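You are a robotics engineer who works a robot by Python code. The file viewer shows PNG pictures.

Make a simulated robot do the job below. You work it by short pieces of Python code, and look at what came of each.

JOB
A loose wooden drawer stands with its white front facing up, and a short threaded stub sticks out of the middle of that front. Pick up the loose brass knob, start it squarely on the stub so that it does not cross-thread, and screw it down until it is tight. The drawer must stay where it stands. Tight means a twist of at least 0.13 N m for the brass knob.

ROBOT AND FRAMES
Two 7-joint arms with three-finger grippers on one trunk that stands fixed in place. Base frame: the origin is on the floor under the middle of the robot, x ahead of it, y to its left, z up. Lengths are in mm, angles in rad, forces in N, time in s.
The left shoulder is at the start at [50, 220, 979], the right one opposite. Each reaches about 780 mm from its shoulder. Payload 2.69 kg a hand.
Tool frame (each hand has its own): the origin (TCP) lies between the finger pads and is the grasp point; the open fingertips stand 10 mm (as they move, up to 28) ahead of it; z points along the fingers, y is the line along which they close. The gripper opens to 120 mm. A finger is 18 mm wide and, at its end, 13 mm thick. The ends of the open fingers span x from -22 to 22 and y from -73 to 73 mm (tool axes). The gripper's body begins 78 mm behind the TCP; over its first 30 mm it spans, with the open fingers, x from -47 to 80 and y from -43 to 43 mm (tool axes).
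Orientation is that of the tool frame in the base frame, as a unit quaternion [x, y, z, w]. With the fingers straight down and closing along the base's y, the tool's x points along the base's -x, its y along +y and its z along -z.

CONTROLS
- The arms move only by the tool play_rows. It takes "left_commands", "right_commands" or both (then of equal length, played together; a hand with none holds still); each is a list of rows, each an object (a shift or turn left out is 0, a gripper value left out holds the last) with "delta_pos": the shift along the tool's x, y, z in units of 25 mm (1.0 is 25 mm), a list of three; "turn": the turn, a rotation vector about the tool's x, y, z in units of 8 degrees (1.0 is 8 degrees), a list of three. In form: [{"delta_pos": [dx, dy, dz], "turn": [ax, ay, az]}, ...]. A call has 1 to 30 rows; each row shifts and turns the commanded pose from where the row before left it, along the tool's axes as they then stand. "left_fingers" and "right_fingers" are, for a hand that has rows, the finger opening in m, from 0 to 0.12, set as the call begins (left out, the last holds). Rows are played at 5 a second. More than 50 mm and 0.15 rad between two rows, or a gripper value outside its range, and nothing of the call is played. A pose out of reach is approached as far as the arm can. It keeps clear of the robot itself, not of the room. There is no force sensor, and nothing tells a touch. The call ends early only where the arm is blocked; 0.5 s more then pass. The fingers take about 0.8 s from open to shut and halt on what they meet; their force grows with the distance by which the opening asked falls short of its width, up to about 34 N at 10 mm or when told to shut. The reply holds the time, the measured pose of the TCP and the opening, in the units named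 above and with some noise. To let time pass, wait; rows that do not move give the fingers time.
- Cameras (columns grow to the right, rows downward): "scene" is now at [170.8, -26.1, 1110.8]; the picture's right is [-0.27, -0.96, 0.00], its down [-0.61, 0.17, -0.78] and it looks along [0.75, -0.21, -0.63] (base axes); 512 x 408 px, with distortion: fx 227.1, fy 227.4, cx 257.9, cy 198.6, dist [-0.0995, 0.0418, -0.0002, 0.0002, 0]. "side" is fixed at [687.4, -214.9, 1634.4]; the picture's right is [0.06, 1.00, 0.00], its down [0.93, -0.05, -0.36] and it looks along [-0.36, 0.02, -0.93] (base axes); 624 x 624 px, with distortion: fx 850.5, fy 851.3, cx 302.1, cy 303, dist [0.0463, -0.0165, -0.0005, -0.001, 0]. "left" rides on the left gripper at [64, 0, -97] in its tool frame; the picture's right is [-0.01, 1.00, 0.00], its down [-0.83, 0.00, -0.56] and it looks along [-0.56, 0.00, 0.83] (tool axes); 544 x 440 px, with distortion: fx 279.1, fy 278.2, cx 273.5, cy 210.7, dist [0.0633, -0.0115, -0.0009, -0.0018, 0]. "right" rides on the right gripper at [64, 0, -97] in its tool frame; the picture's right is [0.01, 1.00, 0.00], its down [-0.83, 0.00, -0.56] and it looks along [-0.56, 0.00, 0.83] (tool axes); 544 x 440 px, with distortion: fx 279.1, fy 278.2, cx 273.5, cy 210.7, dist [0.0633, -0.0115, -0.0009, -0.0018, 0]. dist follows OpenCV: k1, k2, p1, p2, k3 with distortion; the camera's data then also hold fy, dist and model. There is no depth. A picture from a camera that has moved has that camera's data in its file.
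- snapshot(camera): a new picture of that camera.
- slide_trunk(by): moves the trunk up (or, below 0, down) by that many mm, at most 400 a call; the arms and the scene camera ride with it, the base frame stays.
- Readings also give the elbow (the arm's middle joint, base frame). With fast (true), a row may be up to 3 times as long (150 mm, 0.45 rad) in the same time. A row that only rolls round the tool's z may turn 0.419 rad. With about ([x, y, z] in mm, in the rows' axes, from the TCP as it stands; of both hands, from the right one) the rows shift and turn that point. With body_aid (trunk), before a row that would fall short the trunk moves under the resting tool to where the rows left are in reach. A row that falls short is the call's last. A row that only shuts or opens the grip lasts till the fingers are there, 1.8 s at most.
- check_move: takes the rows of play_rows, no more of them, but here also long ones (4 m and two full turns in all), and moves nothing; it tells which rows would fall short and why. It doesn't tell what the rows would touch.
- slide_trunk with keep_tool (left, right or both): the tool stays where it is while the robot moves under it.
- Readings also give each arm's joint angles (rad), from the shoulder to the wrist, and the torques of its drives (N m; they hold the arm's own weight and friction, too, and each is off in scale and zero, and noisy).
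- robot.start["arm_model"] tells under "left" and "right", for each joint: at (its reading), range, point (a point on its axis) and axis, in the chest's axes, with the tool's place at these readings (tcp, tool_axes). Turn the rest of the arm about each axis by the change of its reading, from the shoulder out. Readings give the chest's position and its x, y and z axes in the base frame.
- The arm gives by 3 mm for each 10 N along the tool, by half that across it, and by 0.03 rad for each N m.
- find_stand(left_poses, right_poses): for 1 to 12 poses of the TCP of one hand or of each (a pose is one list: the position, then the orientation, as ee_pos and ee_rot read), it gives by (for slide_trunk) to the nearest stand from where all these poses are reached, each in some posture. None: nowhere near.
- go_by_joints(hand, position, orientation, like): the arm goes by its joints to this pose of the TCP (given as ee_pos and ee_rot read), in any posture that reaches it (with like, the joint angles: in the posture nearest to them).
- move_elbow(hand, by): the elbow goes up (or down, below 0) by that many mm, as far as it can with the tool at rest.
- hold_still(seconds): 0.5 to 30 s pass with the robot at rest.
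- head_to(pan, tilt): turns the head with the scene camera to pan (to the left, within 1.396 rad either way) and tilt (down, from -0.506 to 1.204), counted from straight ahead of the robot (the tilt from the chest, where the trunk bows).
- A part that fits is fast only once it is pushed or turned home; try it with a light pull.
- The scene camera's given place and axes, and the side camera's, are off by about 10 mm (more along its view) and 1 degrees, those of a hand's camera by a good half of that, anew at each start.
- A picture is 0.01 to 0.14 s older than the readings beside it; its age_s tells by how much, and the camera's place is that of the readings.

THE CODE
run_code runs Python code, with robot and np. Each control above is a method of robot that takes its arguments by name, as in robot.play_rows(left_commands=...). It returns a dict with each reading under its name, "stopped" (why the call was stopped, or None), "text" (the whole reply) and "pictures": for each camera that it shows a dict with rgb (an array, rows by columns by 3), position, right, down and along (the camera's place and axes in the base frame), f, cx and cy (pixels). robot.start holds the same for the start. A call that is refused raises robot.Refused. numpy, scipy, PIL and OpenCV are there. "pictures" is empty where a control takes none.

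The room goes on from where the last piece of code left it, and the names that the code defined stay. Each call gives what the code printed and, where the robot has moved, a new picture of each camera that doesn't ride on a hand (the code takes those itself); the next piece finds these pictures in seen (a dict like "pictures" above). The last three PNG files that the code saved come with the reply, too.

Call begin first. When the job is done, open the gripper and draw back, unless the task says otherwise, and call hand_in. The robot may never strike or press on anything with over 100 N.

Request:
begin()

```text
The code runs in /workdir/runs/start0.
clock: 0.0
left_ee_pos: [344.4, -15.1, 1081.0]
left_ee_rot: [-0.001, 1.0, 0.0, 0.0]
left_opening: 119.9
left_joint angles: [2.96, 0.066, 1.396, 1.194, -0.654, -1.822, 1.164]
left_joint torques: [9.96, 3.7, 2.99, -4.65, -0.15, -0.26, -0.01]
left_elbow: [227.8, 208.6, 1212.4]
right_ee_pos: [406.6, -388.3, 1029.5]
right_ee_rot: [0.0, 1.0, 0.0, 0.001]
right_opening: 120.0
right_joint angles: [2.96, -0.204, -1.1, 1.321, 0.646, -1.648, -0.923]
right_joint torques: [11.16, -1.46, -4.04, -3.86, 0.06, -0.06, 0.06]
right_elbow: [228.3, -185.5, 1206.6]
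trunk travel left (down, up): [-350.0, 88.0]
chest position: [32.6, -0.6, 987.9]
chest axes: [[0.9009, 0.0, -0.4339], [0.0, 1.0, 0.0], [0.4339, 0.0, 0.9009]]
head pan, tilt: [-0.271, 0.681]
at 0 s; pictures: scene, side
```

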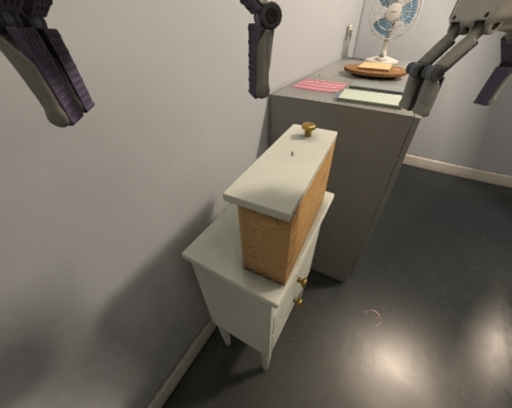

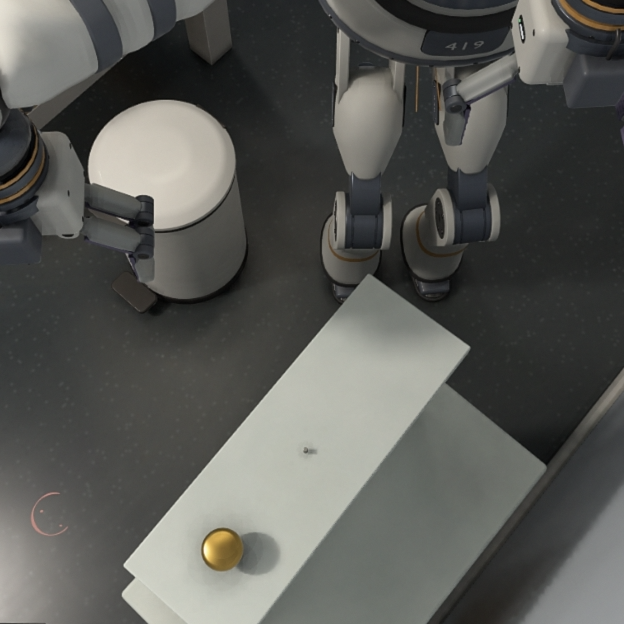

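```python
import cv2, json
from PIL import Image
print(robot.start.keys())
for k,v in robot.start.items():
    if k not in ('pictures','text'): print(k,v)
for c,p in robot.start['pictures'].items():
    print(c,{k:v for k,v in p.items() if k!='rgb'})
def save(p,name,scale=1):
    im=Image.fromarray(p['rgb'] if isinstance(p,dict) else p)
    if scale!=1: im=im.resize((int(im.width*scale),int(im.height*scale)),Image.LANCZOS)
    im.save(name)
rl=robot.snapshot(camera='left'); rr=robot.snapshot(camera='right')
print(rr['text']); print({k:v for k,v in rr['pictures']['right'].items() if k!='rgb'})
save(rl['pictures']['left'],'l.png',1.5); save(rr['pictures']['right'],'r.png',1.5)
save(robot.start['pictures']['scene'],'s.png',2)
```

```text
dict_keys(['stopped', 'text', 'clock', 'left_ee_pos', 'left_ee_rot', 'left_opening', 'left_joint angles', 'left_joint torques', 'left_elbow', 'right_ee_pos', 'right_ee_rot', 'right_opening', 'right_joint angles', 'right_joint torques', 'right_elbow', 'trunk travel left (down, up)', 'chest position', 'chest axes', 'head pan, tilt', 'pictures', 'arm_model'])
stopped None
clock 0.0
left_ee_pos [344.4, -15.1, 1081.0]
left_ee_rot [-0.001, 1.0, 0.0, 0.0]
left_opening 119.9
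left_joint angles [2.96, 0.066, 1.396, 1.194, -0.654, -1.822, 1.164]
left_joint torques [9.96, 3.7, 2.99, -4.65, -0.15, -0.26, -0.01]
left_elbow [227.8, 208.6, 1212.4]
right_ee_pos [406.6, -388.3, 1029.5]
right_ee_rot [0.0, 1.0, 0.0, 0.001]
right_opening 120.0
right_joint angles [2.96, -0.204, -1.1, 1.321, 0.646, -1.648, -0.923]
right_joint torques [11.16, -1.46, -4.04, -3.86, 0.06, -0.06, 0.06]
right_elbow [228.3, -185.5, 1206.6]
trunk travel left (down, up) [-350.0, 88.0]
chest position [32.6, -0.6, 987.9]
chest axes [[0.9009, 0.0, -0.4339], [0.0, 1.0, 0.0], [0.4339, 0.0, 0.9009]]
head pan, tilt [-0.271, 0.681]
arm_model {'left': {'at': [2.96008, 0.06562, 1.39557, 1.19346, -0.6552, -1.82265, 1.16483], 'range': [[-1.15192, 2.96706], [-0.40143, 2.56563], [-2.56563, 2.56563], [0.03491, 2.51327], [-2.86234, 2.86234], [-2.00713, 2.00713], [-3.00197, 3.00197]], 'point': [[20.0, 154.2, 0.0], [20.0, 220.2, 0.0], [35.7, 225.9, 85.7], [77.7, 211.5, 286.7], [100.9, 147.0, 345.9], [144.1, -15.6, 417.4], [168.0, -15.6, 367.9]], 'axis': [[0.0, -1.0, 0.0], [-0.9836, 0.0, 0.1806], [-0.1802, -0.0656, -0.9814], [0.9664, 0.174, -0.1891], [-0.2367, 0.8893, -0.3913], [-0.8272, -0.3957, -0.3989], [-0.4345, 0.0005, 0.9006]], 'slides': [False, False, False, False, False, False, False], 'tcp': [239.9, -15.7, 218.9], 'tool_axes': [[-0.9006, -0.0009, -0.4345], [-0.0006, 1.0, -0.0008], [0.4345, -0.0005, -0.9006]]}, 'right': {'at': [2.96008, -0.20333, -1.09921, 1.32104, 0.64595, -1.64689, -0.92398], 'range': [[-1.15192, 2.96706], [-0.40143, 2.56563], [-2.56563, 2.56563], [0.03491, 2.51327], [-2.86234, 2.86234], [-2.00713, 2.00713], [-3.00197, 3.00197]], 'point': [[20.0, -154.2, 0.0], [20.0, -220.2, 0.0], [35.5, -202.6, 84.2], [85.1, -186.1, 283.2], [130.3, -242.9, 337.4], [223.2, -388.3, 397.7], [247.1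, -388.3, 348.2]], 'axis': [[0.0, -1.0, 0.0], [0.9836, 0.0, -0.1806], [0.1769, 0.202, 0.9633], [0.8596, 0.445, -0.2511], [0.5082, -0.7955, 0.3301], [-0.7182, -0.603, -0.3472], [0.4352, 0.0, -0.9003]], 'slides': [False, False, False, False, False, False, False], 'tcp': [319.1, -388.3, 199.3], 'tool_axes': [[-0.9003, -0.0004, -0.4352], [-0.0003, 1.0, -0.0002], [0.4352, 0.0, -0.9003]]}}
scene {'position': array([ 170.8,  -26.1, 1110.8]), 'right': array([-0.2674, -0.9636,  0.    ]), 'down': array([-0.6061,  0.1682, -0.7774]), 'along': array([ 0.7491, -0.2079, -0.629 ]), 'f': 227.1, 'cx': 257.9, 'cy': 198.6, 'fy': 227.4, 'dist': array([-0.0995,  0.0418, -0.0002,  0.0002,  0.    ]), 'model': 'radial', 'age_s': 0.072}
right {'position': array([ 342.6, -388.1, 1125.8]), 'right': array([-0.0049,  1.    , -0.0014]), 'down': array([0.8302, 0.0048, 0.5574]), 'along': array([ 0.5574,  0.0016, -0.8302]), 'f': 279.1, 'cx': 273.5, 'cy': 210.7, 'fy': 278.2, 'dist': array([ 0.0633, -0.0115, -0.0009, -0.0018,  0.    ]), 'model': 'radial', 'age_s': 0.086}
left {'position': array([ 280. ,  -16.3, 1176.8]), 'right': array([ 0.0039,  1.    , -0.0012]), 'down': array([ 0.8305, -0.0026,  0.5569]), 'along': array([ 0.5569, -0.0032, -0.8305]), 'f': 279.1, 'cx': 273.5, 'cy': 210.7, 'fy': 278.2, 'dist': array([ 0.0633, -0.0115, -0.0009, -0.0018,  0.    ]), 'model': 'radial', 'age_s': 0.091}
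side {'position': array([ 687.4, -214.9, 1634.4]), 'right': array([0.0562, 0.9984, 0.    ]), 'down': array([ 0.9315, -0.0524, -0.3599]), 'along': array([-0.3593,  0.0202, -0.933 ]), 'f': 850.5, 'cx': 302.1, 'cy': 303.0, 'fy': 851.3, 'dist': array([ 0.0463, -0.0165, -0.0005, -0.001 ,  0.    ]), 'model': 'radial', 'age_s': 0.081}
taken
{'position': array([ 342.6, -388.1, 1125.8]), 'right': array([-0.0049,  1.    , -0.0014]), 'down': array([0.8302, 0.0048, 0.5574]), 'along': array([ 0.5574,  0.0016, -0.8302]), 'f': 279.1, 'cx': 273.5, 'cy': 210.7, 'fy': 278.2, 'dist': array([ 0.0633, -0.0115, -0.0009, -0.0018,  0.    ]), 'model': 'radial', 'age_s': 0.086}
at 0 s; pictures: l.png, r.png, s.png
```

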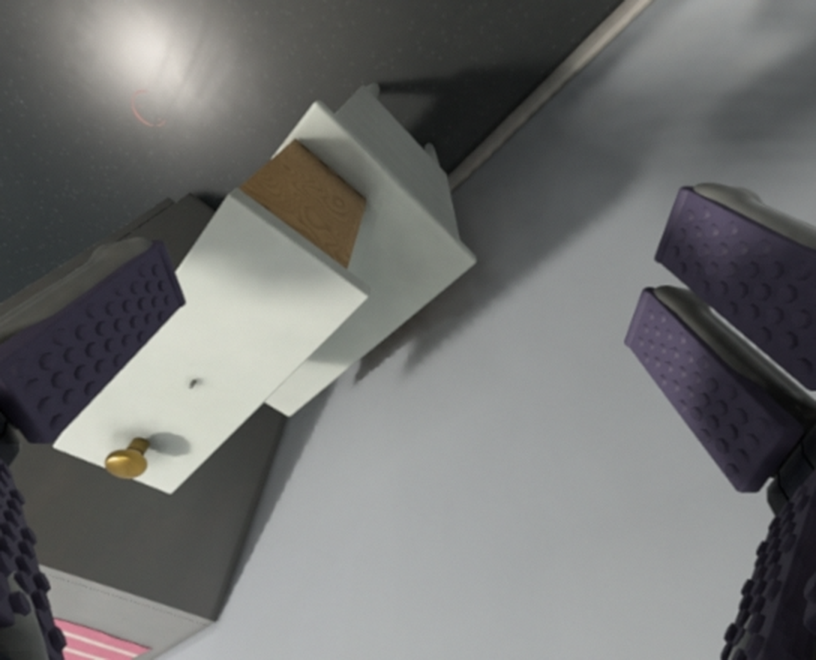

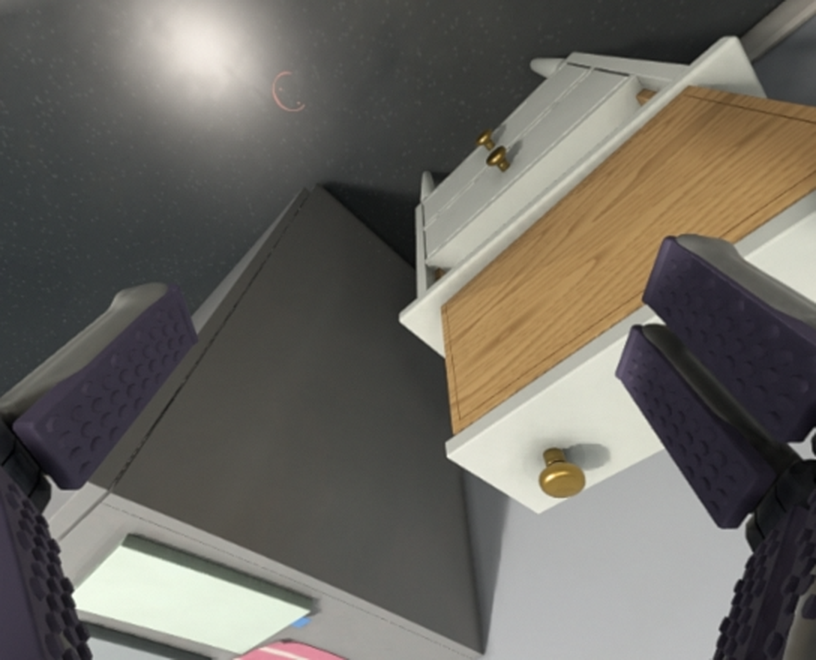

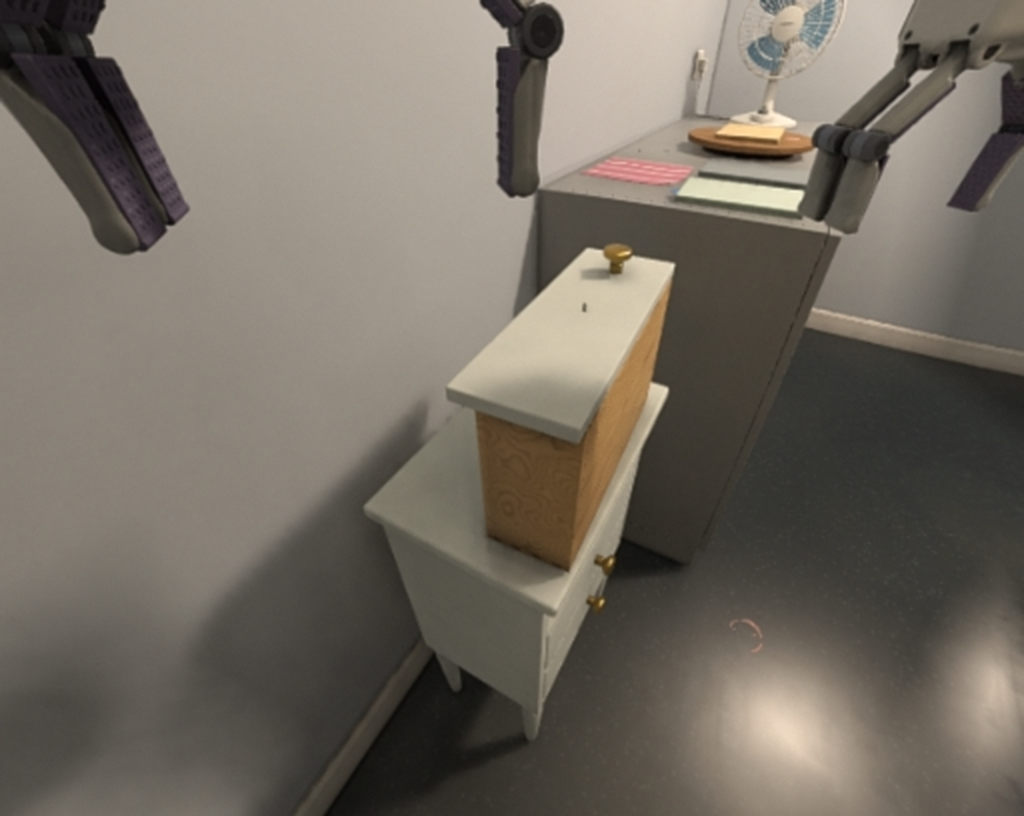

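```python
from scipy.spatial.transform import Rotation as Rot
def ray(p,u,v):
    K=np.array([[p['f'],0,p['cx']],[0,p['fy'],p['cy']],[0,0,1.]])
    n=cv2.undistortPoints(np.array([[[u,v]]],float),K,np.array(p['dist'],float))[0,0]
    d=n[0]*np.array(p['right'])+n[1]*np.array(p['down'])+np.array(p['along'])
    return np.array(p['position'],float),d/np.linalg.norm(d)
def proj(p,X):
    X=np.atleast_2d(np.array(X,float))-p['position']
    c=np.stack([X@p['right'],X@p['down'],X@p['along']],1)
    K=np.array([[p['f'],0,p['cx']],[0,p['fy'],p['cy']],[0,0,1.]])
    return cv2.projectPoints(c,np.zeros(3),np.zeros(3),K,np.array(p['dist'],float))[0][:,0]
def tri(obs):
    A=np.zeros((3,3));b=np.zeros(3);R=[]
    for p,u,v in obs:
        o,d=ray(p,u,v);M=np.eye(3)-np.outer(d,d);A+=M;b+=M@o;R.append((o,M))
    X=np.linalg.solve(A,b)
    return X.round(1),[round(float(np.linalg.norm(M@(X-o))),1) for o,M in R]
def onz(p,u,v,z):
    o,d=ray(p,u,v);return o+d*(z-o[2])/d[2]
def crop(p,u,v,r,name,s=8):
    im=Image.fromarray(p['rgb']).crop((int(u-r),int(v-r),int(u+r),int(v+r))).resize((2*r*s,2*r*s),Image.BICUBIC)
    if name: im.save(name)
    return im
S0=robot.start['pictures']['scene'];D0=robot.start['pictures']['side'];L0=rl['pictures']['left'];R0=rr['pictures']['right']
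print('knob',tri([(S0,308.5,126),(D0,222,549),(L0,84,308.5),(R0,374.5,320)]))
print('stub',tri([(S0,292,155.5),(D0,307,451),(L0,130,254.5)]))
print('c1',tri([(S0,224,194),(D0,470,349),(L0,245,196.5)]))
print('c2',tri([(S0,291,215),(D0,369,274),(L0,155,128)]))
print('c3',tri([(S0,337,132),(D0,124,566),(L0,36,297),(R0,297.5,301)]))
print('c4',tri([(S0,293.5,124.5),(L0,114,328),(R0,360,342)]))
crop(D0,265,500,90,'a.png',5);crop(R0,374,315,40,'b.png',10);crop(S0,300,140,30,'c.png',12)
```

```text
knob (array([ 619.8, -274.6,  923.2]), [6.1, 1.8, 7.9, 7.1])
stub (array([ 540. , -203.2,  895.5]), [4.1, 1.3, 5.3])
c1 (array([453.7, -49.7, 892.1]), [1.7, 2.3, 3.2])
c2 (array([ 374.6, -133.4,  895.7]), [4.8, 2.6, 6.1])
c3 (array([ 625.9, -358.5,  896.4]), [5.1, 1.5, 7.8, 4.9])
c4 (array([ 697.2, -270.7,  900.6]), [6.7, 5.4, 8.5])
at 0 s; pictures: a.png, b.png, c.png
```

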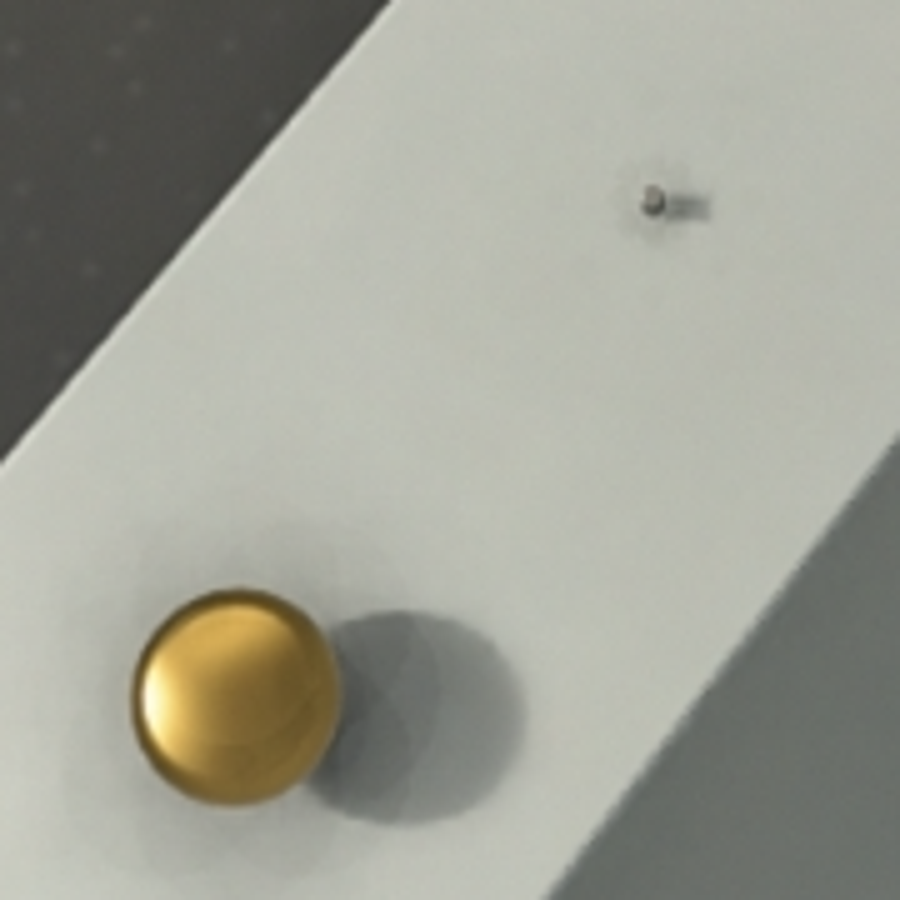

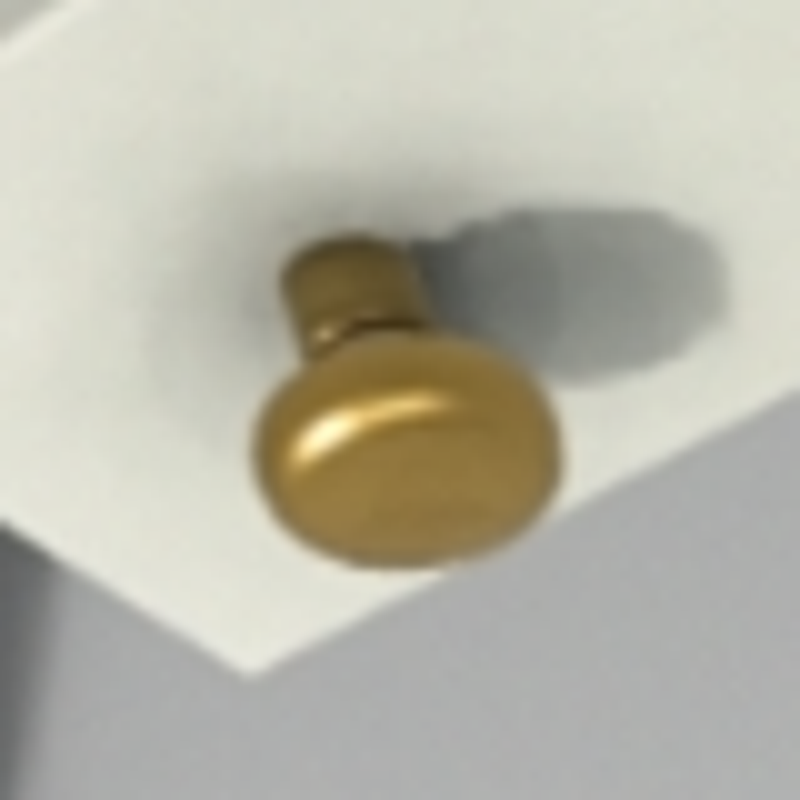

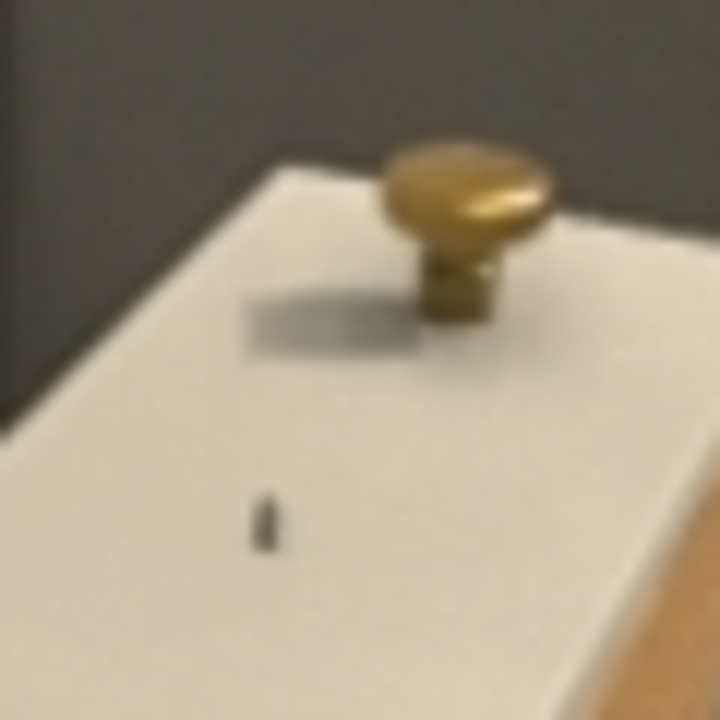

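```python
def Rdown(yaw=0):
    return Rot.from_euler('z',yaw,degrees=True)*Rot.from_quat([0,1,0,0])
for nm,P in (('knob',[620,-275,920]),('knob up',[620,-275,960]),('stub',[540,-203,920])):
    for yaw in (0,-45,45,90,-90):
        r=robot.find_stand(right_poses=[P+list(Rdown(yaw).as_quat())])
        print(nm,yaw,r['text'] if isinstance(r,dict) else r)
print('wall',onz(D0,624,395,80),onz(D0,452,624,80))
print('wall L',onz(L0,305,127,80),onz(L0,435,2,80))
print('grey top corner',tri([(S0,269,95),(L0,144,413),(R0,322,436)]))
print('grey top corner2',tri([(S0,420,117),(R0,68,325)]))
print('small cab corner',tri([(S0,182,255),(D0,547,466),(L0,317,174)]))
```

```text
knob 0 by: None
knob -45 by: None
knob 45 by: None
knob 90 by: None
knob -90 by: None
knob up 0 by: None
knob up -45 by: None
knob up 45 by: None
knob up 90 by: None
knob up -90 by: None
stub 0 by: 0.0
stub -45 by: 0.0
stub 45 by: 0.0
stub 90 by: 0.0
stub -90 by: 0.0
wall [306.69034796 409.6123473   80.        ] [686.7114028  40.6151699  80.       ]
wall L [620.07888572 104.59066503  80.        ] [246.77078782 477.7442034   80.        ]
grey top corner (array([ 988.7, -295. ,  904.5]), [8.7, 2.4, 10.2])
grey top corner2 (array([ 655.8, -640.5,  906. ]), [5.1, 5.1])
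small cab corner (array([528.8,  64.6, 679.7]), [6.1, 3.1, 3.8])
at 0 s; pictures: scene, side
```

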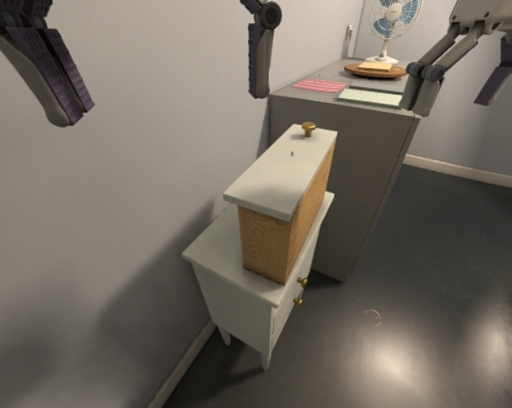

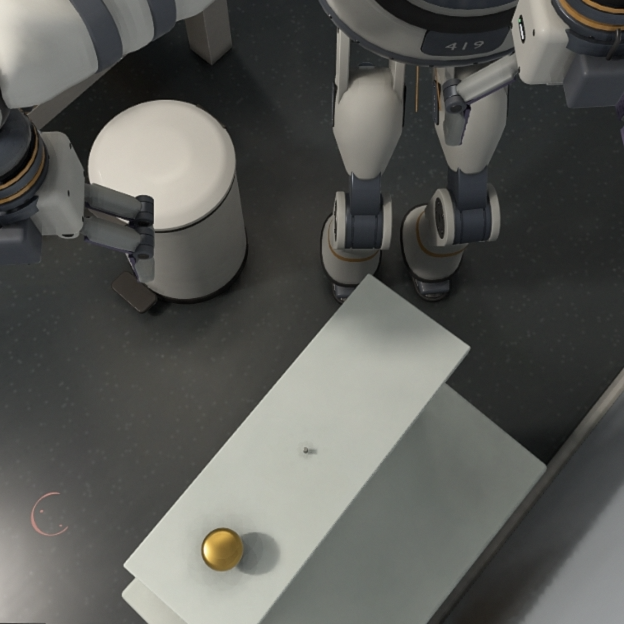

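```python
def Rt(yaw=0,tilt=0):
    # tilt>0: fingers lean forward (toward heading yaw)
    return Rot.from_euler('z',yaw,degrees=True)*Rot.from_euler('y',-tilt,degrees=True)*Rot.from_quat([0,1,0,0])
print(Rt(0,20).as_matrix().round(2))
for tilt in (3,6,10,15,20,25):
    print(tilt,[robot.find_stand(right_poses=[P+list(Rt(-5,tilt).as_quat())])['text'] for P in ([620,-275,920],[620,-275,960],[630,-275,930])])
for x in (550,560,570,580,590,600,610):
    print(x,robot.find_stand(right_poses=[[x,-240,920]+list(Rt(0,0).as_quat())])['text'])
```

```text
[[-0.94  0.    0.34]
 [ 0.    1.    0.  ]
 [-0.34  0.   -0.94]]
3 ['by: None', 'by: None', 'by: None']
6 ['by: None', 'by: None', 'by: None']
10 ['by: None', 'by: None', 'by: None']
15 ['by: None', 'by: None', 'by: None']
20 ['by: 0.0', 'by: 0.0', 'by: 0.0']
25 ['by: 0.0', 'by: 0.0', 'by: 0.0']
550 by: 0.0
560 by: None
570 by: None
580 by: None
590 by: None
600 by: None
610 by: None
at 0 s; pictures: scene, side
```

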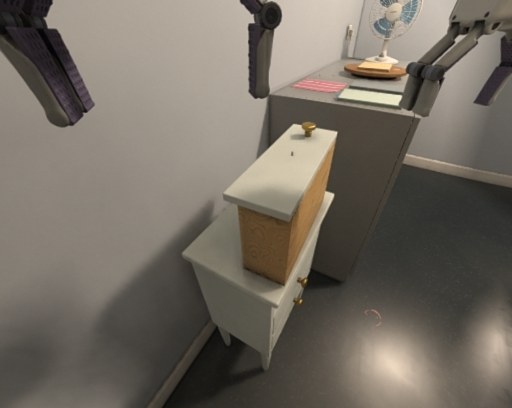

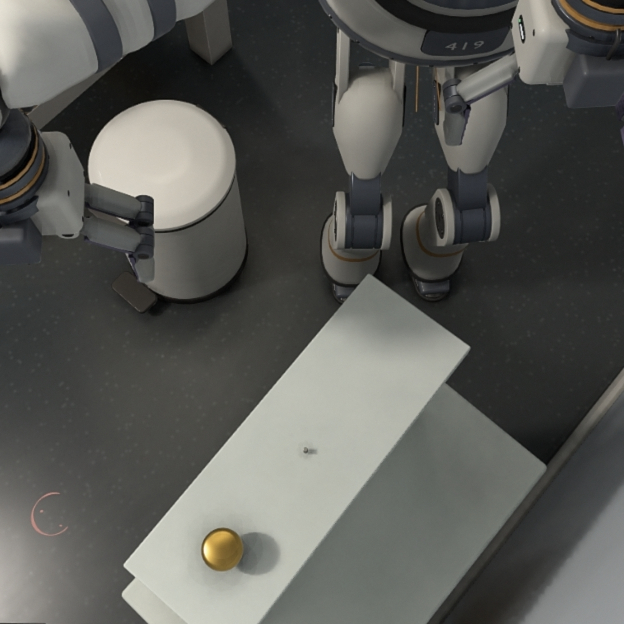

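```python
from scipy.optimize import least_squares
AM=robot.start['arm_model']
def fk(hand,q,chest):
    m=AM[hand];R=np.eye(3);t=np.zeros(3);pts=[];axs=[]
    for i in range(7):
        a=np.array(m['axis'][i]);a=a/np.linalg.norm(a);p=np.array(m['point'][i])
        pts.append(R@p+t);axs.append(R@a)
        Ri=Rot.from_rotvec(a*(q[i]-m['at'][i])).as_matrix()
        t=R@(p-Ri@p)+t;R=R@Ri
    C=np.array(chest['chest axes']).T;c=np.array(chest['chest position'])
    return C@(R@np.array(m['tcp'])+t)+c, C@R@np.array(m['tool_axes']).T, np.array(pts)@C.T+c, np.array(axs)@C.T
st=robot.start
P,R,pts,axs=fk('right',st['right_joint angles'],st);print(P,R.round(3),pts.round(0),axs.round(2),sep='\n')
def ik(hand,P,Rr,q0,chest,w=0.5):
    lo,hi=np.array(AM[hand]['range']).T
    def f(q):
        p,R,_,_=fk(hand,q,chest)
        return np.r_[p-P,300*(Rot.from_matrix(R)*Rr.inv()).as_rotvec(),w*(q-q0)]
    s=least_squares(f,np.clip(q0,lo+.011,hi-.011),bounds=(lo+.01,hi-.01))
    return s.x,np.linalg.norm(s.fun[:6])
q0=np.array(st['right_joint angles'])
for P,tl in (([540,-203,920],0),([540,-203,945],0),([550,-203,920],0),([570,-203,920],0),([620,-275,920],20),([620,-275,920],25),([620,-275,920],30)):
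    q,e=ik('right',np.array(P),Rt(0,tl),q0,st);print(P,tl,q.round(2),round(e,1))
```

```text
[ 406.38017415 -388.73084268 1029.19612513]
[[-1.     0.001  0.001]
 [ 0.001  1.    -0.   ]
 [-0.001 -0.    -1.   ]]
[[  51. -155.  979.]
 [  51. -221.  979.]
 [ 101. -203. 1048.]
 [ 232. -187. 1206.]
 [ 296. -243. 1235.]
 [ 406. -389. 1250.]
 [ 406. -389. 1195.]]
[[ 0.   -1.    0.  ]
 [ 0.81  0.   -0.59]
 [ 0.58  0.2   0.79]
 [ 0.67  0.44 -0.6 ]
 [ 0.6  -0.8   0.08]
 [-0.8  -0.6  -0.  ]
 [ 0.   -0.   -1.  ]]
[540, -203, 920] 0 [ 2.69 -0.39 -0.76  1.03  0.79 -1.52 -0.36] 0.0
[540, -203, 945] 0 [ 2.67 -0.39 -0.86  0.95  0.85 -1.62 -0.36] 0.0
[550, -203, 920] 0 [ 2.61 -0.39 -0.88  0.94  0.88 -1.58 -0.36] 0.0
[570, -203, 920] 0 [ 2.53 -0.31 -0.9   0.72  0.89 -1.64 -0.27] 0.0
[620, -275, 920] 20 [ 2.61 -0.27 -0.89  1.    1.01 -1.21 -0.54] 0.0
[620, -275, 920] 25 [ 2.66 -0.33 -0.86  1.16  1.09 -1.09 -0.65] 0.0
[620, -275, 920] 30 [ 2.7  -0.37 -0.84  1.3   1.19 -0.98 -0.76] 0.0
at 0 s; pictures: none, as the robot has not moved
```

```python
state={'r':robot.start}
LOG=[]
def upd(r):
    if 'right_ee_pos' in r: state['r']=r;LOG.append({k:v for k,v in r.items() if k not in('pictures',)})
    return r
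def pose(h,r=None):
    r=r or state['r'];return np.array(r[h+'_ee_pos'],float),Rot.from_quat(r[h+'_ee_rot'])
CMD={h:pose(h) for h in('left','right')}
def mkrows(P0,R0,P1,R1,step=20,astep=6,n=None):
    rv=(R0.inv()*R1).as_rotvec()
    if n is None: n=max(1,int(np.ceil(np.linalg.norm(P1-P0)/step)),int(np.ceil(np.degrees(np.linalg.norm(rv))/astep)))
    rows=[];Rk=R0
    for k in range(n):
        rows.append({'delta_pos':list(map(float,Rk.inv().apply((P1-P0)/n)/25)),'turn':list(map(float,np.degrees(rv/n)/8))})
        Rk=Rk*Rot.from_rotvec(rv/n)
    return rows
def rep(h,r=None):
    r=r or state['r'];P,R=pose(h,r)
    print(h,'t',r['clock'],'P',P,'dP',(P-CMD[h][0]).round(1),'dR',np.degrees((R*CMD[h][1].inv()).as_rotvec()).round(2),'open',r[h+'_opening'],'q',r[h+'_joint angles'],'tau',r[h+'_joint torques'],'stop',r['stopped'])
def move(h,P1,R1=None,step=20,astep=6,fingers=None,check=False,quiet=False,frm=None):
    P0,R0=frm or CMD[h];P1=np.array(P1,float);R1=R0 if R1 is None else R1
    rows=mkrows(P0,R0,P1,R1,step,astep)
    if check: return robot.check_move(**{h+'_commands':rows[:30]})['text']
    for i in range(0,len(rows),30):
        kw={h+'_commands':rows[i:i+30]}
        if fingers is not None: kw[h+'_fingers']=fingers/1000
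        r=upd(robot.play_rows(**kw))
        if r['stopped']: print('STOPPED',r['text']);break
    CMD[h]=(P1,R1)
    if not quiet: rep(h)
    return r
SH=[]
def snap(c):
    r=robot.snapshot(camera=c);p=dict(r['pictures'][c]);p['cam']=c;p['read']={k:v for k,v in state['r'].items() if k!='pictures'};p['cmd']=dict(CMD);SH.append(p);return p
print(move('right',[500,-260,1000],Rt(0,10),check=True))
r=move('right',[500,-260,1000],Rt(0,10));print(r['text'],r['pictures'].keys())
p=snap('right');save(p,'r.png',2)
```

```text
every row is in reach
right t 2.3 P [ 498.5 -258.9  998.5] dP [-1.5  1.1 -1.5] dR [-0.11  0.24 -0.01] open 120.0 q [2.95, -0.414, -0.838, 1.328, 0.815, -1.45, -0.602] tau [12.91, 1.53, -4.47, -3.73, 0.28, 0.24, 0.0] stop None
clock: 2.3
left_ee_pos: [344.5, -15.1, 1080.9]
left_ee_rot: [-0.001, 1.0, 0.0, 0.0]
left_opening: 119.9
left_joint angles: [2.958, 0.066, 1.395, 1.196, -0.654, -1.822, 1.166]
left_joint torques: [9.56, 4.08, 3.73, -4.54, -0.13, -0.23, 0.01]
left_elbow: [228.6, 211.3, 1213.4]
right_ee_pos: [498.5, -258.9, 998.5]
right_ee_rot: [0.0, 0.996, -0.001, 0.085]
right_opening: 120.0
right_joint angles: [2.95, -0.414, -0.838, 1.328, 0.815, -1.45, -0.602]
right_joint torques: [12.91, 1.53, -4.47, -3.73, 0.28, 0.24, 0.0]
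right_elbow: [229.3, -122.8, 1187.0]
right joints allow a turn about the tool's z of: [3.491, -2.269]
trunk travel left (down, up): [-350.0, 88.0]
chest position: [32.6, -0.6, 988.2]
chest axes: [[0.9012, 0.0, -0.4334], [0.0, 1.0, 0.0], [0.4334, 0.0, 0.9012]]
head pan, tilt: [-0.271, 0.681] dict_keys([])
at 2 s; pictures: scene, side, r.png
```

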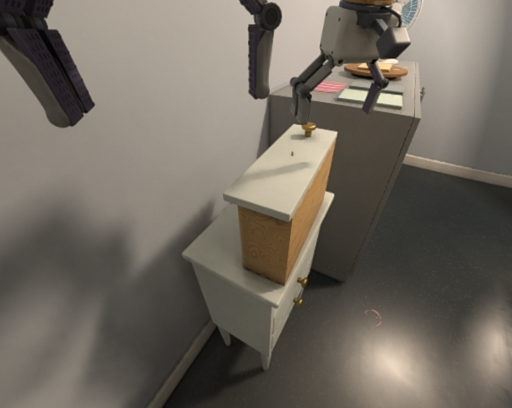

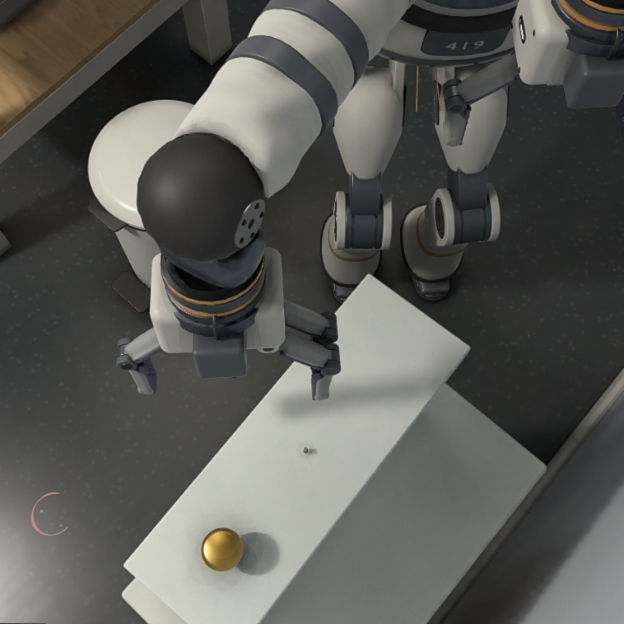

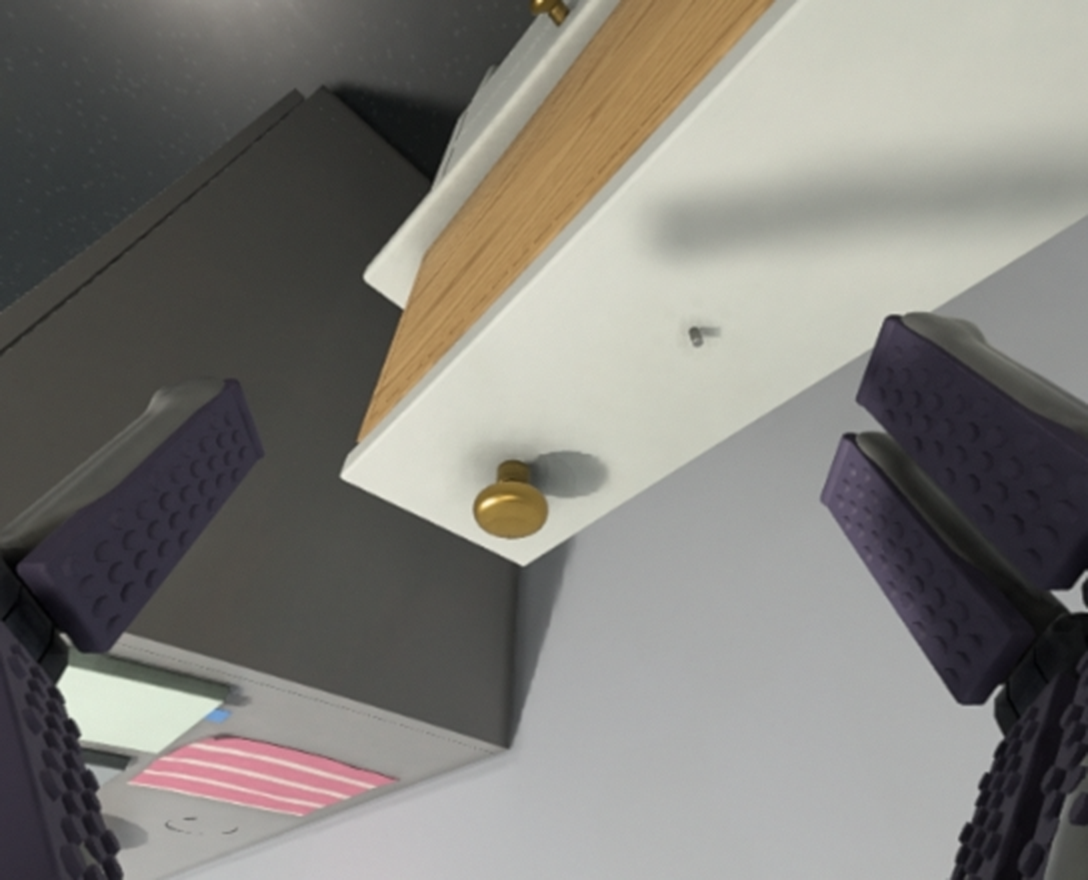

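```python
r=upd(robot.move_elbow(hand='right',by=25));rep('right');print(r['right_elbow'])
views=[p]
r=move('right',[520,-205,975],Rt(0,0));print(r['right_elbow'])
r=upd(robot.hold_still(seconds=0.6));rep('right')
views.append(snap('right'))
save(views[-1],'r.png',2)
```

```text
right t 2.8 P [ 498.3 -259.   998.6] dP [-1.7  1.  -1.4] dR [0.   0.24 0.  ] open 120.0 q [2.951, -0.414, -0.838, 1.33, 0.817, -1.45, -0.606] tau [12.97, 2.05, -5.25, -3.59, 0.2, 0.12, 0.02] stop None
[229.3, -121.2, 1188.8]
right t 4.0 P [ 519.9 -204.3  973. ] dP [-0.1  0.7 -2. ] dR [-0.23 -0.11 -0.11] open 120.0 q [2.787, -0.398, -0.791, 1.028, 0.778, -1.63, -0.367] tau [14.81, 2.3, -3.95, -3.29, 0.15, 0.02, -0.02] stop None
[261.7, -127.6, 1157.0]
right t 4.6 P [ 520.2 -204.6  973.5] dP [ 0.2  0.4 -1.5] dR [ 0.11 -0.34 -0.23] open 120.0 q [2.789, -0.396, -0.789, 1.03, 0.778, -1.628, -0.368] tau [14.55, 2.4, -4.73, -3.13, 0.09, -0.01, -0.01] stop None
at 5 s; pictures: scene, side, r.png
```

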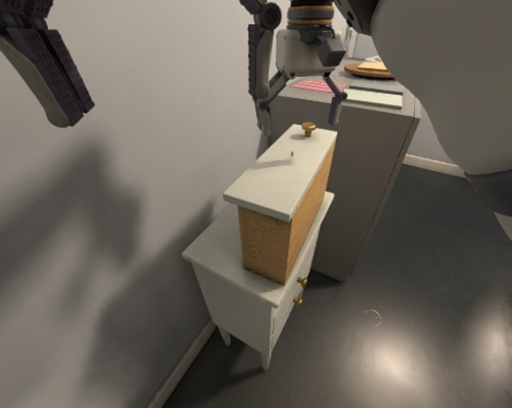

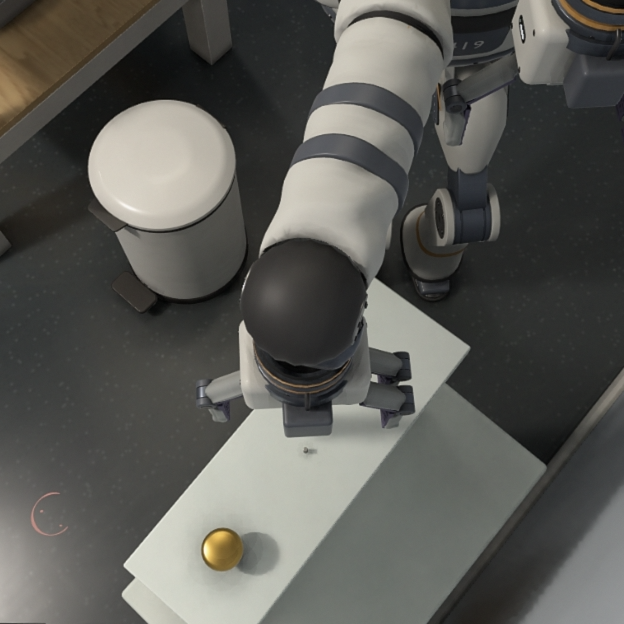

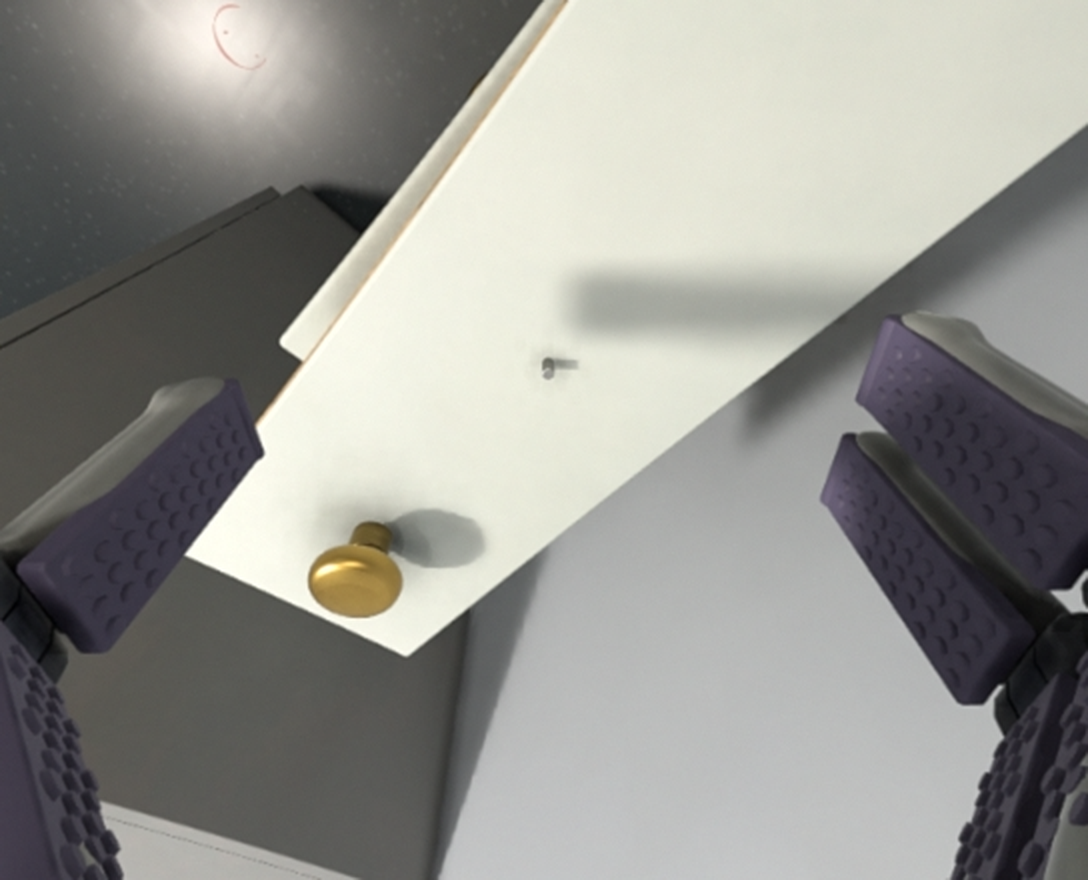

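```python
rng=np.random.default_rng(0)
lo,hi=np.array(AM['right']['range']).T
def sols(hand,P,Rr,n=60):
    lo,hi=np.array(AM[hand]['range']).T;out=[]
    for i in range(n):
        q,e=ik(hand,np.array(P,float),Rr,lo+(hi-lo)*rng.random(7),state['r'],w=0.02)
        if e<0.5: out.append((min((q-lo).min(),(hi-q).min()),q,fk(hand,q,state['r'])[2][3]))
    out.sort(key=lambda x:-x[0]);return out
for m,q,e in sols('right',[540,-203,930],Rt(0,0))[:40]: print(round(m,2),q.round(2),e.round(0))
```

```text
0.35 [ 2.59  0.38  1.03  1.    2.17  1.63 -2.66] [ 293. -307. 1119.]
0.33 [ 2.63  0.36  0.93  1.   -0.89 -1.59  0.46] [ 289. -302. 1128.]
0.32 [ 2.53  0.41  1.17  1.   -1.09 -1.69  0.52] [ 297. -313. 1107.]
0.3 [ 2.65  0.34  0.88  1.    2.3   1.57 -2.7 ] [ 288. -299. 1132.]
0.28 [ 2.69  0.32  0.79  1.   -0.77 -1.54  0.41] [ 285. -293. 1139.]
0.26 [ 2.7   0.31  0.76  1.    2.4   1.53 -2.74] [ 284. -290. 1141.]
0.25 [ 2.46  0.43  1.34  1.    1.93  1.75 -2.59] [ 303. -318. 1092.]
0.24 [ 2.45  0.44  1.36  1.    1.91  1.76 -2.59] [ 303. -319. 1089.]
0.24 [ 2.73  0.27  0.67  1.   -0.66 -1.5   0.36] [ 282. -283. 1148.]
0.22 [ 2.42  0.44  1.42  1.   -1.28 -1.79  0.57] [ 305. -320. 1084.]
0.17 [ 2.37  0.44  1.54  1.    1.78  1.84 -2.56] [ 309. -321. 1073.]
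0.17 [ 2.8  -0.22 -0.36  1.    0.41 -1.43 -0.17] [ 272. -167. 1163.]
0.16 [ 2.37  0.44  1.54  1.   -1.37 -1.84  0.58] [ 309. -321. 1073.]
0.13 [ 2.83 -0.02  0.03  1.   -0.   -1.39  0.04] [ 271. -213. 1172.]
0.13 [ 2.83 -0.03  0.02  1.    0.01 -1.39  0.03] [ 271. -212. 1172.]
0.07 [ 2.27  0.44  1.76  1.    1.61  1.94 -2.55] [ 316. -319. 1052.]
0.03 [ 2.71 -0.37 -0.73  1.    0.76 -1.53 -0.33] [ 279. -133. 1140.]
0.01 [ 2.69 -0.39 -0.78  1.    0.8  -1.55 -0.35] [ 280. -129. 1136.]
0.01 [ 2.21  0.42  1.89  1.   -1.64 -2.    0.59] [ 320. -316. 1041.]
0.01 [ 2.68 -0.39 -0.79  1.   -2.33  1.56  2.78] [ 281. -128. 1135.]
0.01 [ 2.21  0.42  1.89  1.    1.51  2.   -2.55] [ 320. -316. 1041.]
0.01 [ 2.68 -0.39 -0.79  1.   -2.33  1.56  2.78] [ 281. -128. 1135.]
0.01 [ 2.21  0.42  1.89  1.   -1.64 -2.    0.59] [ 320. -316. 1041.]
0.01 [ 2.21  0.42  1.89  1.    1.51  2.   -2.55] [ 320. -316. 1041.]
0.01 [ 2.21  0.42  1.89  1.    1.51  2.   -2.55] [ 320. -316. 1041.]
0.01 [ 2.21  0.42  1.89  1.    1.51  2.   -2.55] [ 320. -316. 1041.]
0.01 [ 2.21  0.42  1.89  1.   -1.64 -2.    0.59] [ 320. -316. 1041.]
0.01 [ 2.21  0.42  1.89  1.   -1.64 -2.    0.59] [ 320. -316. 1041.]
0.01 [ 2.68 -0.39 -0.79  1.   -2.33  1.56  2.78] [ 281. -128. 1135.]
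0.01 [ 2.68 -0.39 -0.79  1.   -2.33  1.56  2.78] [ 281. -128. 1135.]
at 5 s; pictures: none, as the robot has not moved
```

```python
move('right',[480,-250,1020],Rt(0,0))
q,e=ik('right',np.array([480,-250,1020.]),Rt(0,0),np.array([2.63,0.36,0.93,1.0,-0.89,-1.59,0.46]),state['r']);print(q.round(2),e)
r=upd(robot.go_by_joints(hand='right',position=[480,-250,1020],orientation=list(Rt(0,0).as_quat()),like=list(map(float,q))));rep('right');print(r['right_elbow'],r['chest position'])
```

```text
right t 5.7 P [ 478.9 -248.9 1019.2] dP [-1.1  1.1 -0.8] dR [ 0.23 -0.46  0.  ] open 120.0 q [2.932, -0.36, -0.82, 1.152, 0.702, -1.674, -0.503] tau [12.54, 1.59, -4.27, -3.95, 0.01, -0.11, 0.05] stop None
[ 2.87  0.51  0.94  1.13 -0.87 -1.77  0.45] 0.0005028607682916666
right t 8.4 P [ 480.8 -249.5 1020.5] dP [0.8 0.5 0.5] dR [-0.11  0.23 -0.23] open 120.0 q [2.896, 0.492, 0.878, 1.127, -0.827, -1.751, 0.433] tau [12.92, -1.59, 3.44, -2.79, 0.11, 0.02, -0.04] stop None
[233.8, -338.3, 1174.0] [31.9, 0.8, 990.0]
at 8 s; pictures: scene, side
```

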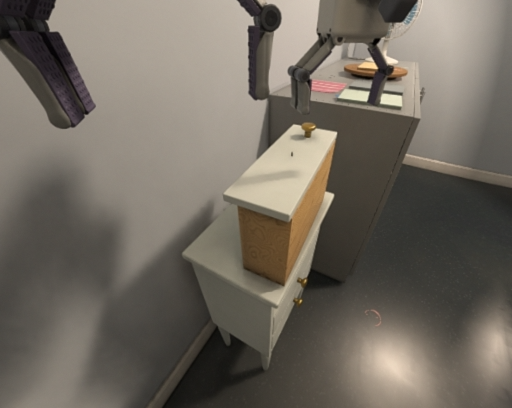

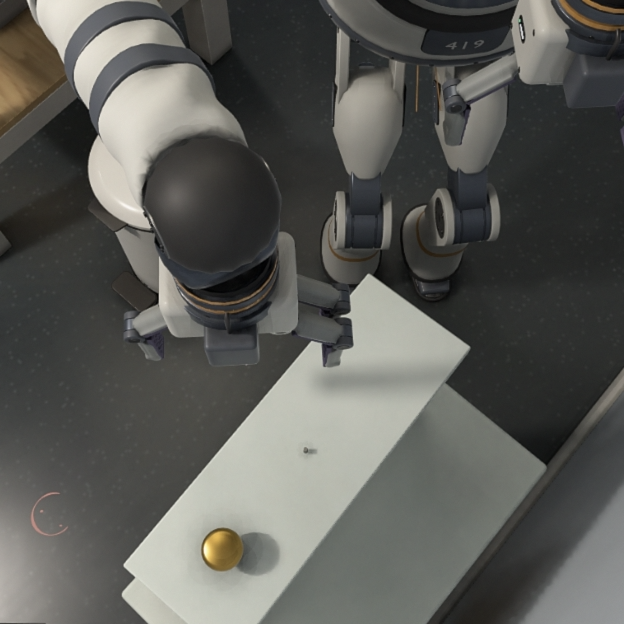

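```python
views=[]
def view(P,R,h='right',store=None):
    move(h,P,R,quiet=True,astep=8);upd(robot.hold_still(seconds=0.7));rep(h);p=snap(h);(views if store is None else store).append(p);return p
view([520,-205,975],Rt(0,0))
view([530,-205,965],Rt(-60,0))
view([530,-205,965],Rt(-120,0))
view([530,-205,965],Rt(-30,0))
view([530,-205,965],Rt(50,0))
view([530,-205,965],Rt(110,0))
view([530,-205,965],Rt(170,0))
view([530,-205,965],Rt(80,0))
def sheet(ps,name,cols=3,scale=1):
    ims=[p['rgb'] if isinstance(p,dict) else np.array(p) for p in ps]
    while len(ims)%cols: ims.append(np.zeros_like(ims[0]))
    save(np.vstack([np.hstack(ims[i:i+cols]) for i in range(0,len(ims),cols)]),name,scale)
sheet(views[:4],'a.png',2);sheet(views[4:],'b.png',2)
```

```text
right t 10.4 P [ 519.8 -205.2  974.9] dP [-0.2 -0.2 -0.1] dR [-0.11  0.11 -0.11] open 120.0 q [2.752, 0.356, 0.874, 1.021, -0.806, -1.649, 0.449] tau [14.62, 0.04, 3.45, -3.0, 0.13, -0.04, -0.02] stop None
right t 13.2 P [ 529.4 -204.5  964.7] dP [-0.6  0.5 -0.3] dR [-0.06 -0.1   0.41] open 120.0 q [2.775, 0.278, 0.689, 0.972, -0.656, -1.58, 1.401] tau [15.0, 0.0, 2.92, -4.27, 0.04, -0.02, 0.02] stop None
right t 15.9 P [ 530.3 -204.5  966. ] dP [0.3 0.5 1. ] dR [0.  0.  0.1] open 120.0 q [2.829, 0.199, 0.489, 0.963, -0.468, -1.532, 2.363] tau [14.51, 0.34, 1.96, -4.72, 0.01, 0.04, 0.03] stop None
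right t 19.3 P [ 530.1 -204.5  965.9] dP [0.1 0.5 0.9] dR [ 0.08 -0.14  0.09] open 120.0 q [2.754, 0.309, 0.773, 0.97, -0.726, -1.607, 0.911] tau [14.94, -0.77, 3.19, -3.69, 0.05, 0.05, 0.03] stop None
right t 22.6 P [ 530.2 -204.8  965.9] dP [0.2 0.2 0.9] dR [ 0.15 -0.06  0.05] open 120.0 q [2.67, 0.37, 1.002, 0.965, -0.915, -1.691, -0.414] tau [15.03, -0.6, 3.62, -2.53, 0.09, -0.04, 0.01] stop None
right t 25.3 P [ 531.6 -204.8  964.8] dP [ 1.6  0.2 -0.2] dR [0.04 0.25 0.04] open 120.0 q [2.609, 0.393, 1.134, 0.962, -1.021, -1.742, -1.424] tau [15.21, -0.4, 4.08, -2.07, 0.04, -0.06, 0.08] stop None
right t 27.9 P [ 530.1 -206.1  965.3] dP [ 0.1 -1.1  0.3] dR [-0.09  0.24 -0.33] open 120.0 q [2.559, 0.412, 1.243, 0.967, -1.11, -1.78, -2.442] tau [15.46, -0.31, 4.24, -2.0, -0.03, -0.06, 0.05] stop None
right t 31.5 P [ 530.4 -205.8  965.2] dP [ 0.4 -0.8  0.2] dR [-0.15  0.18 -0.23] open 120.0 q [2.635, 0.382, 1.066, 0.967, -0.972, -1.712, -0.913] tau [14.9, -0.57, 3.88, -2.5, 0.08, -0.07, -0.02] stop None
at 31 s; pictures: scene, side, a.png, b.png
```

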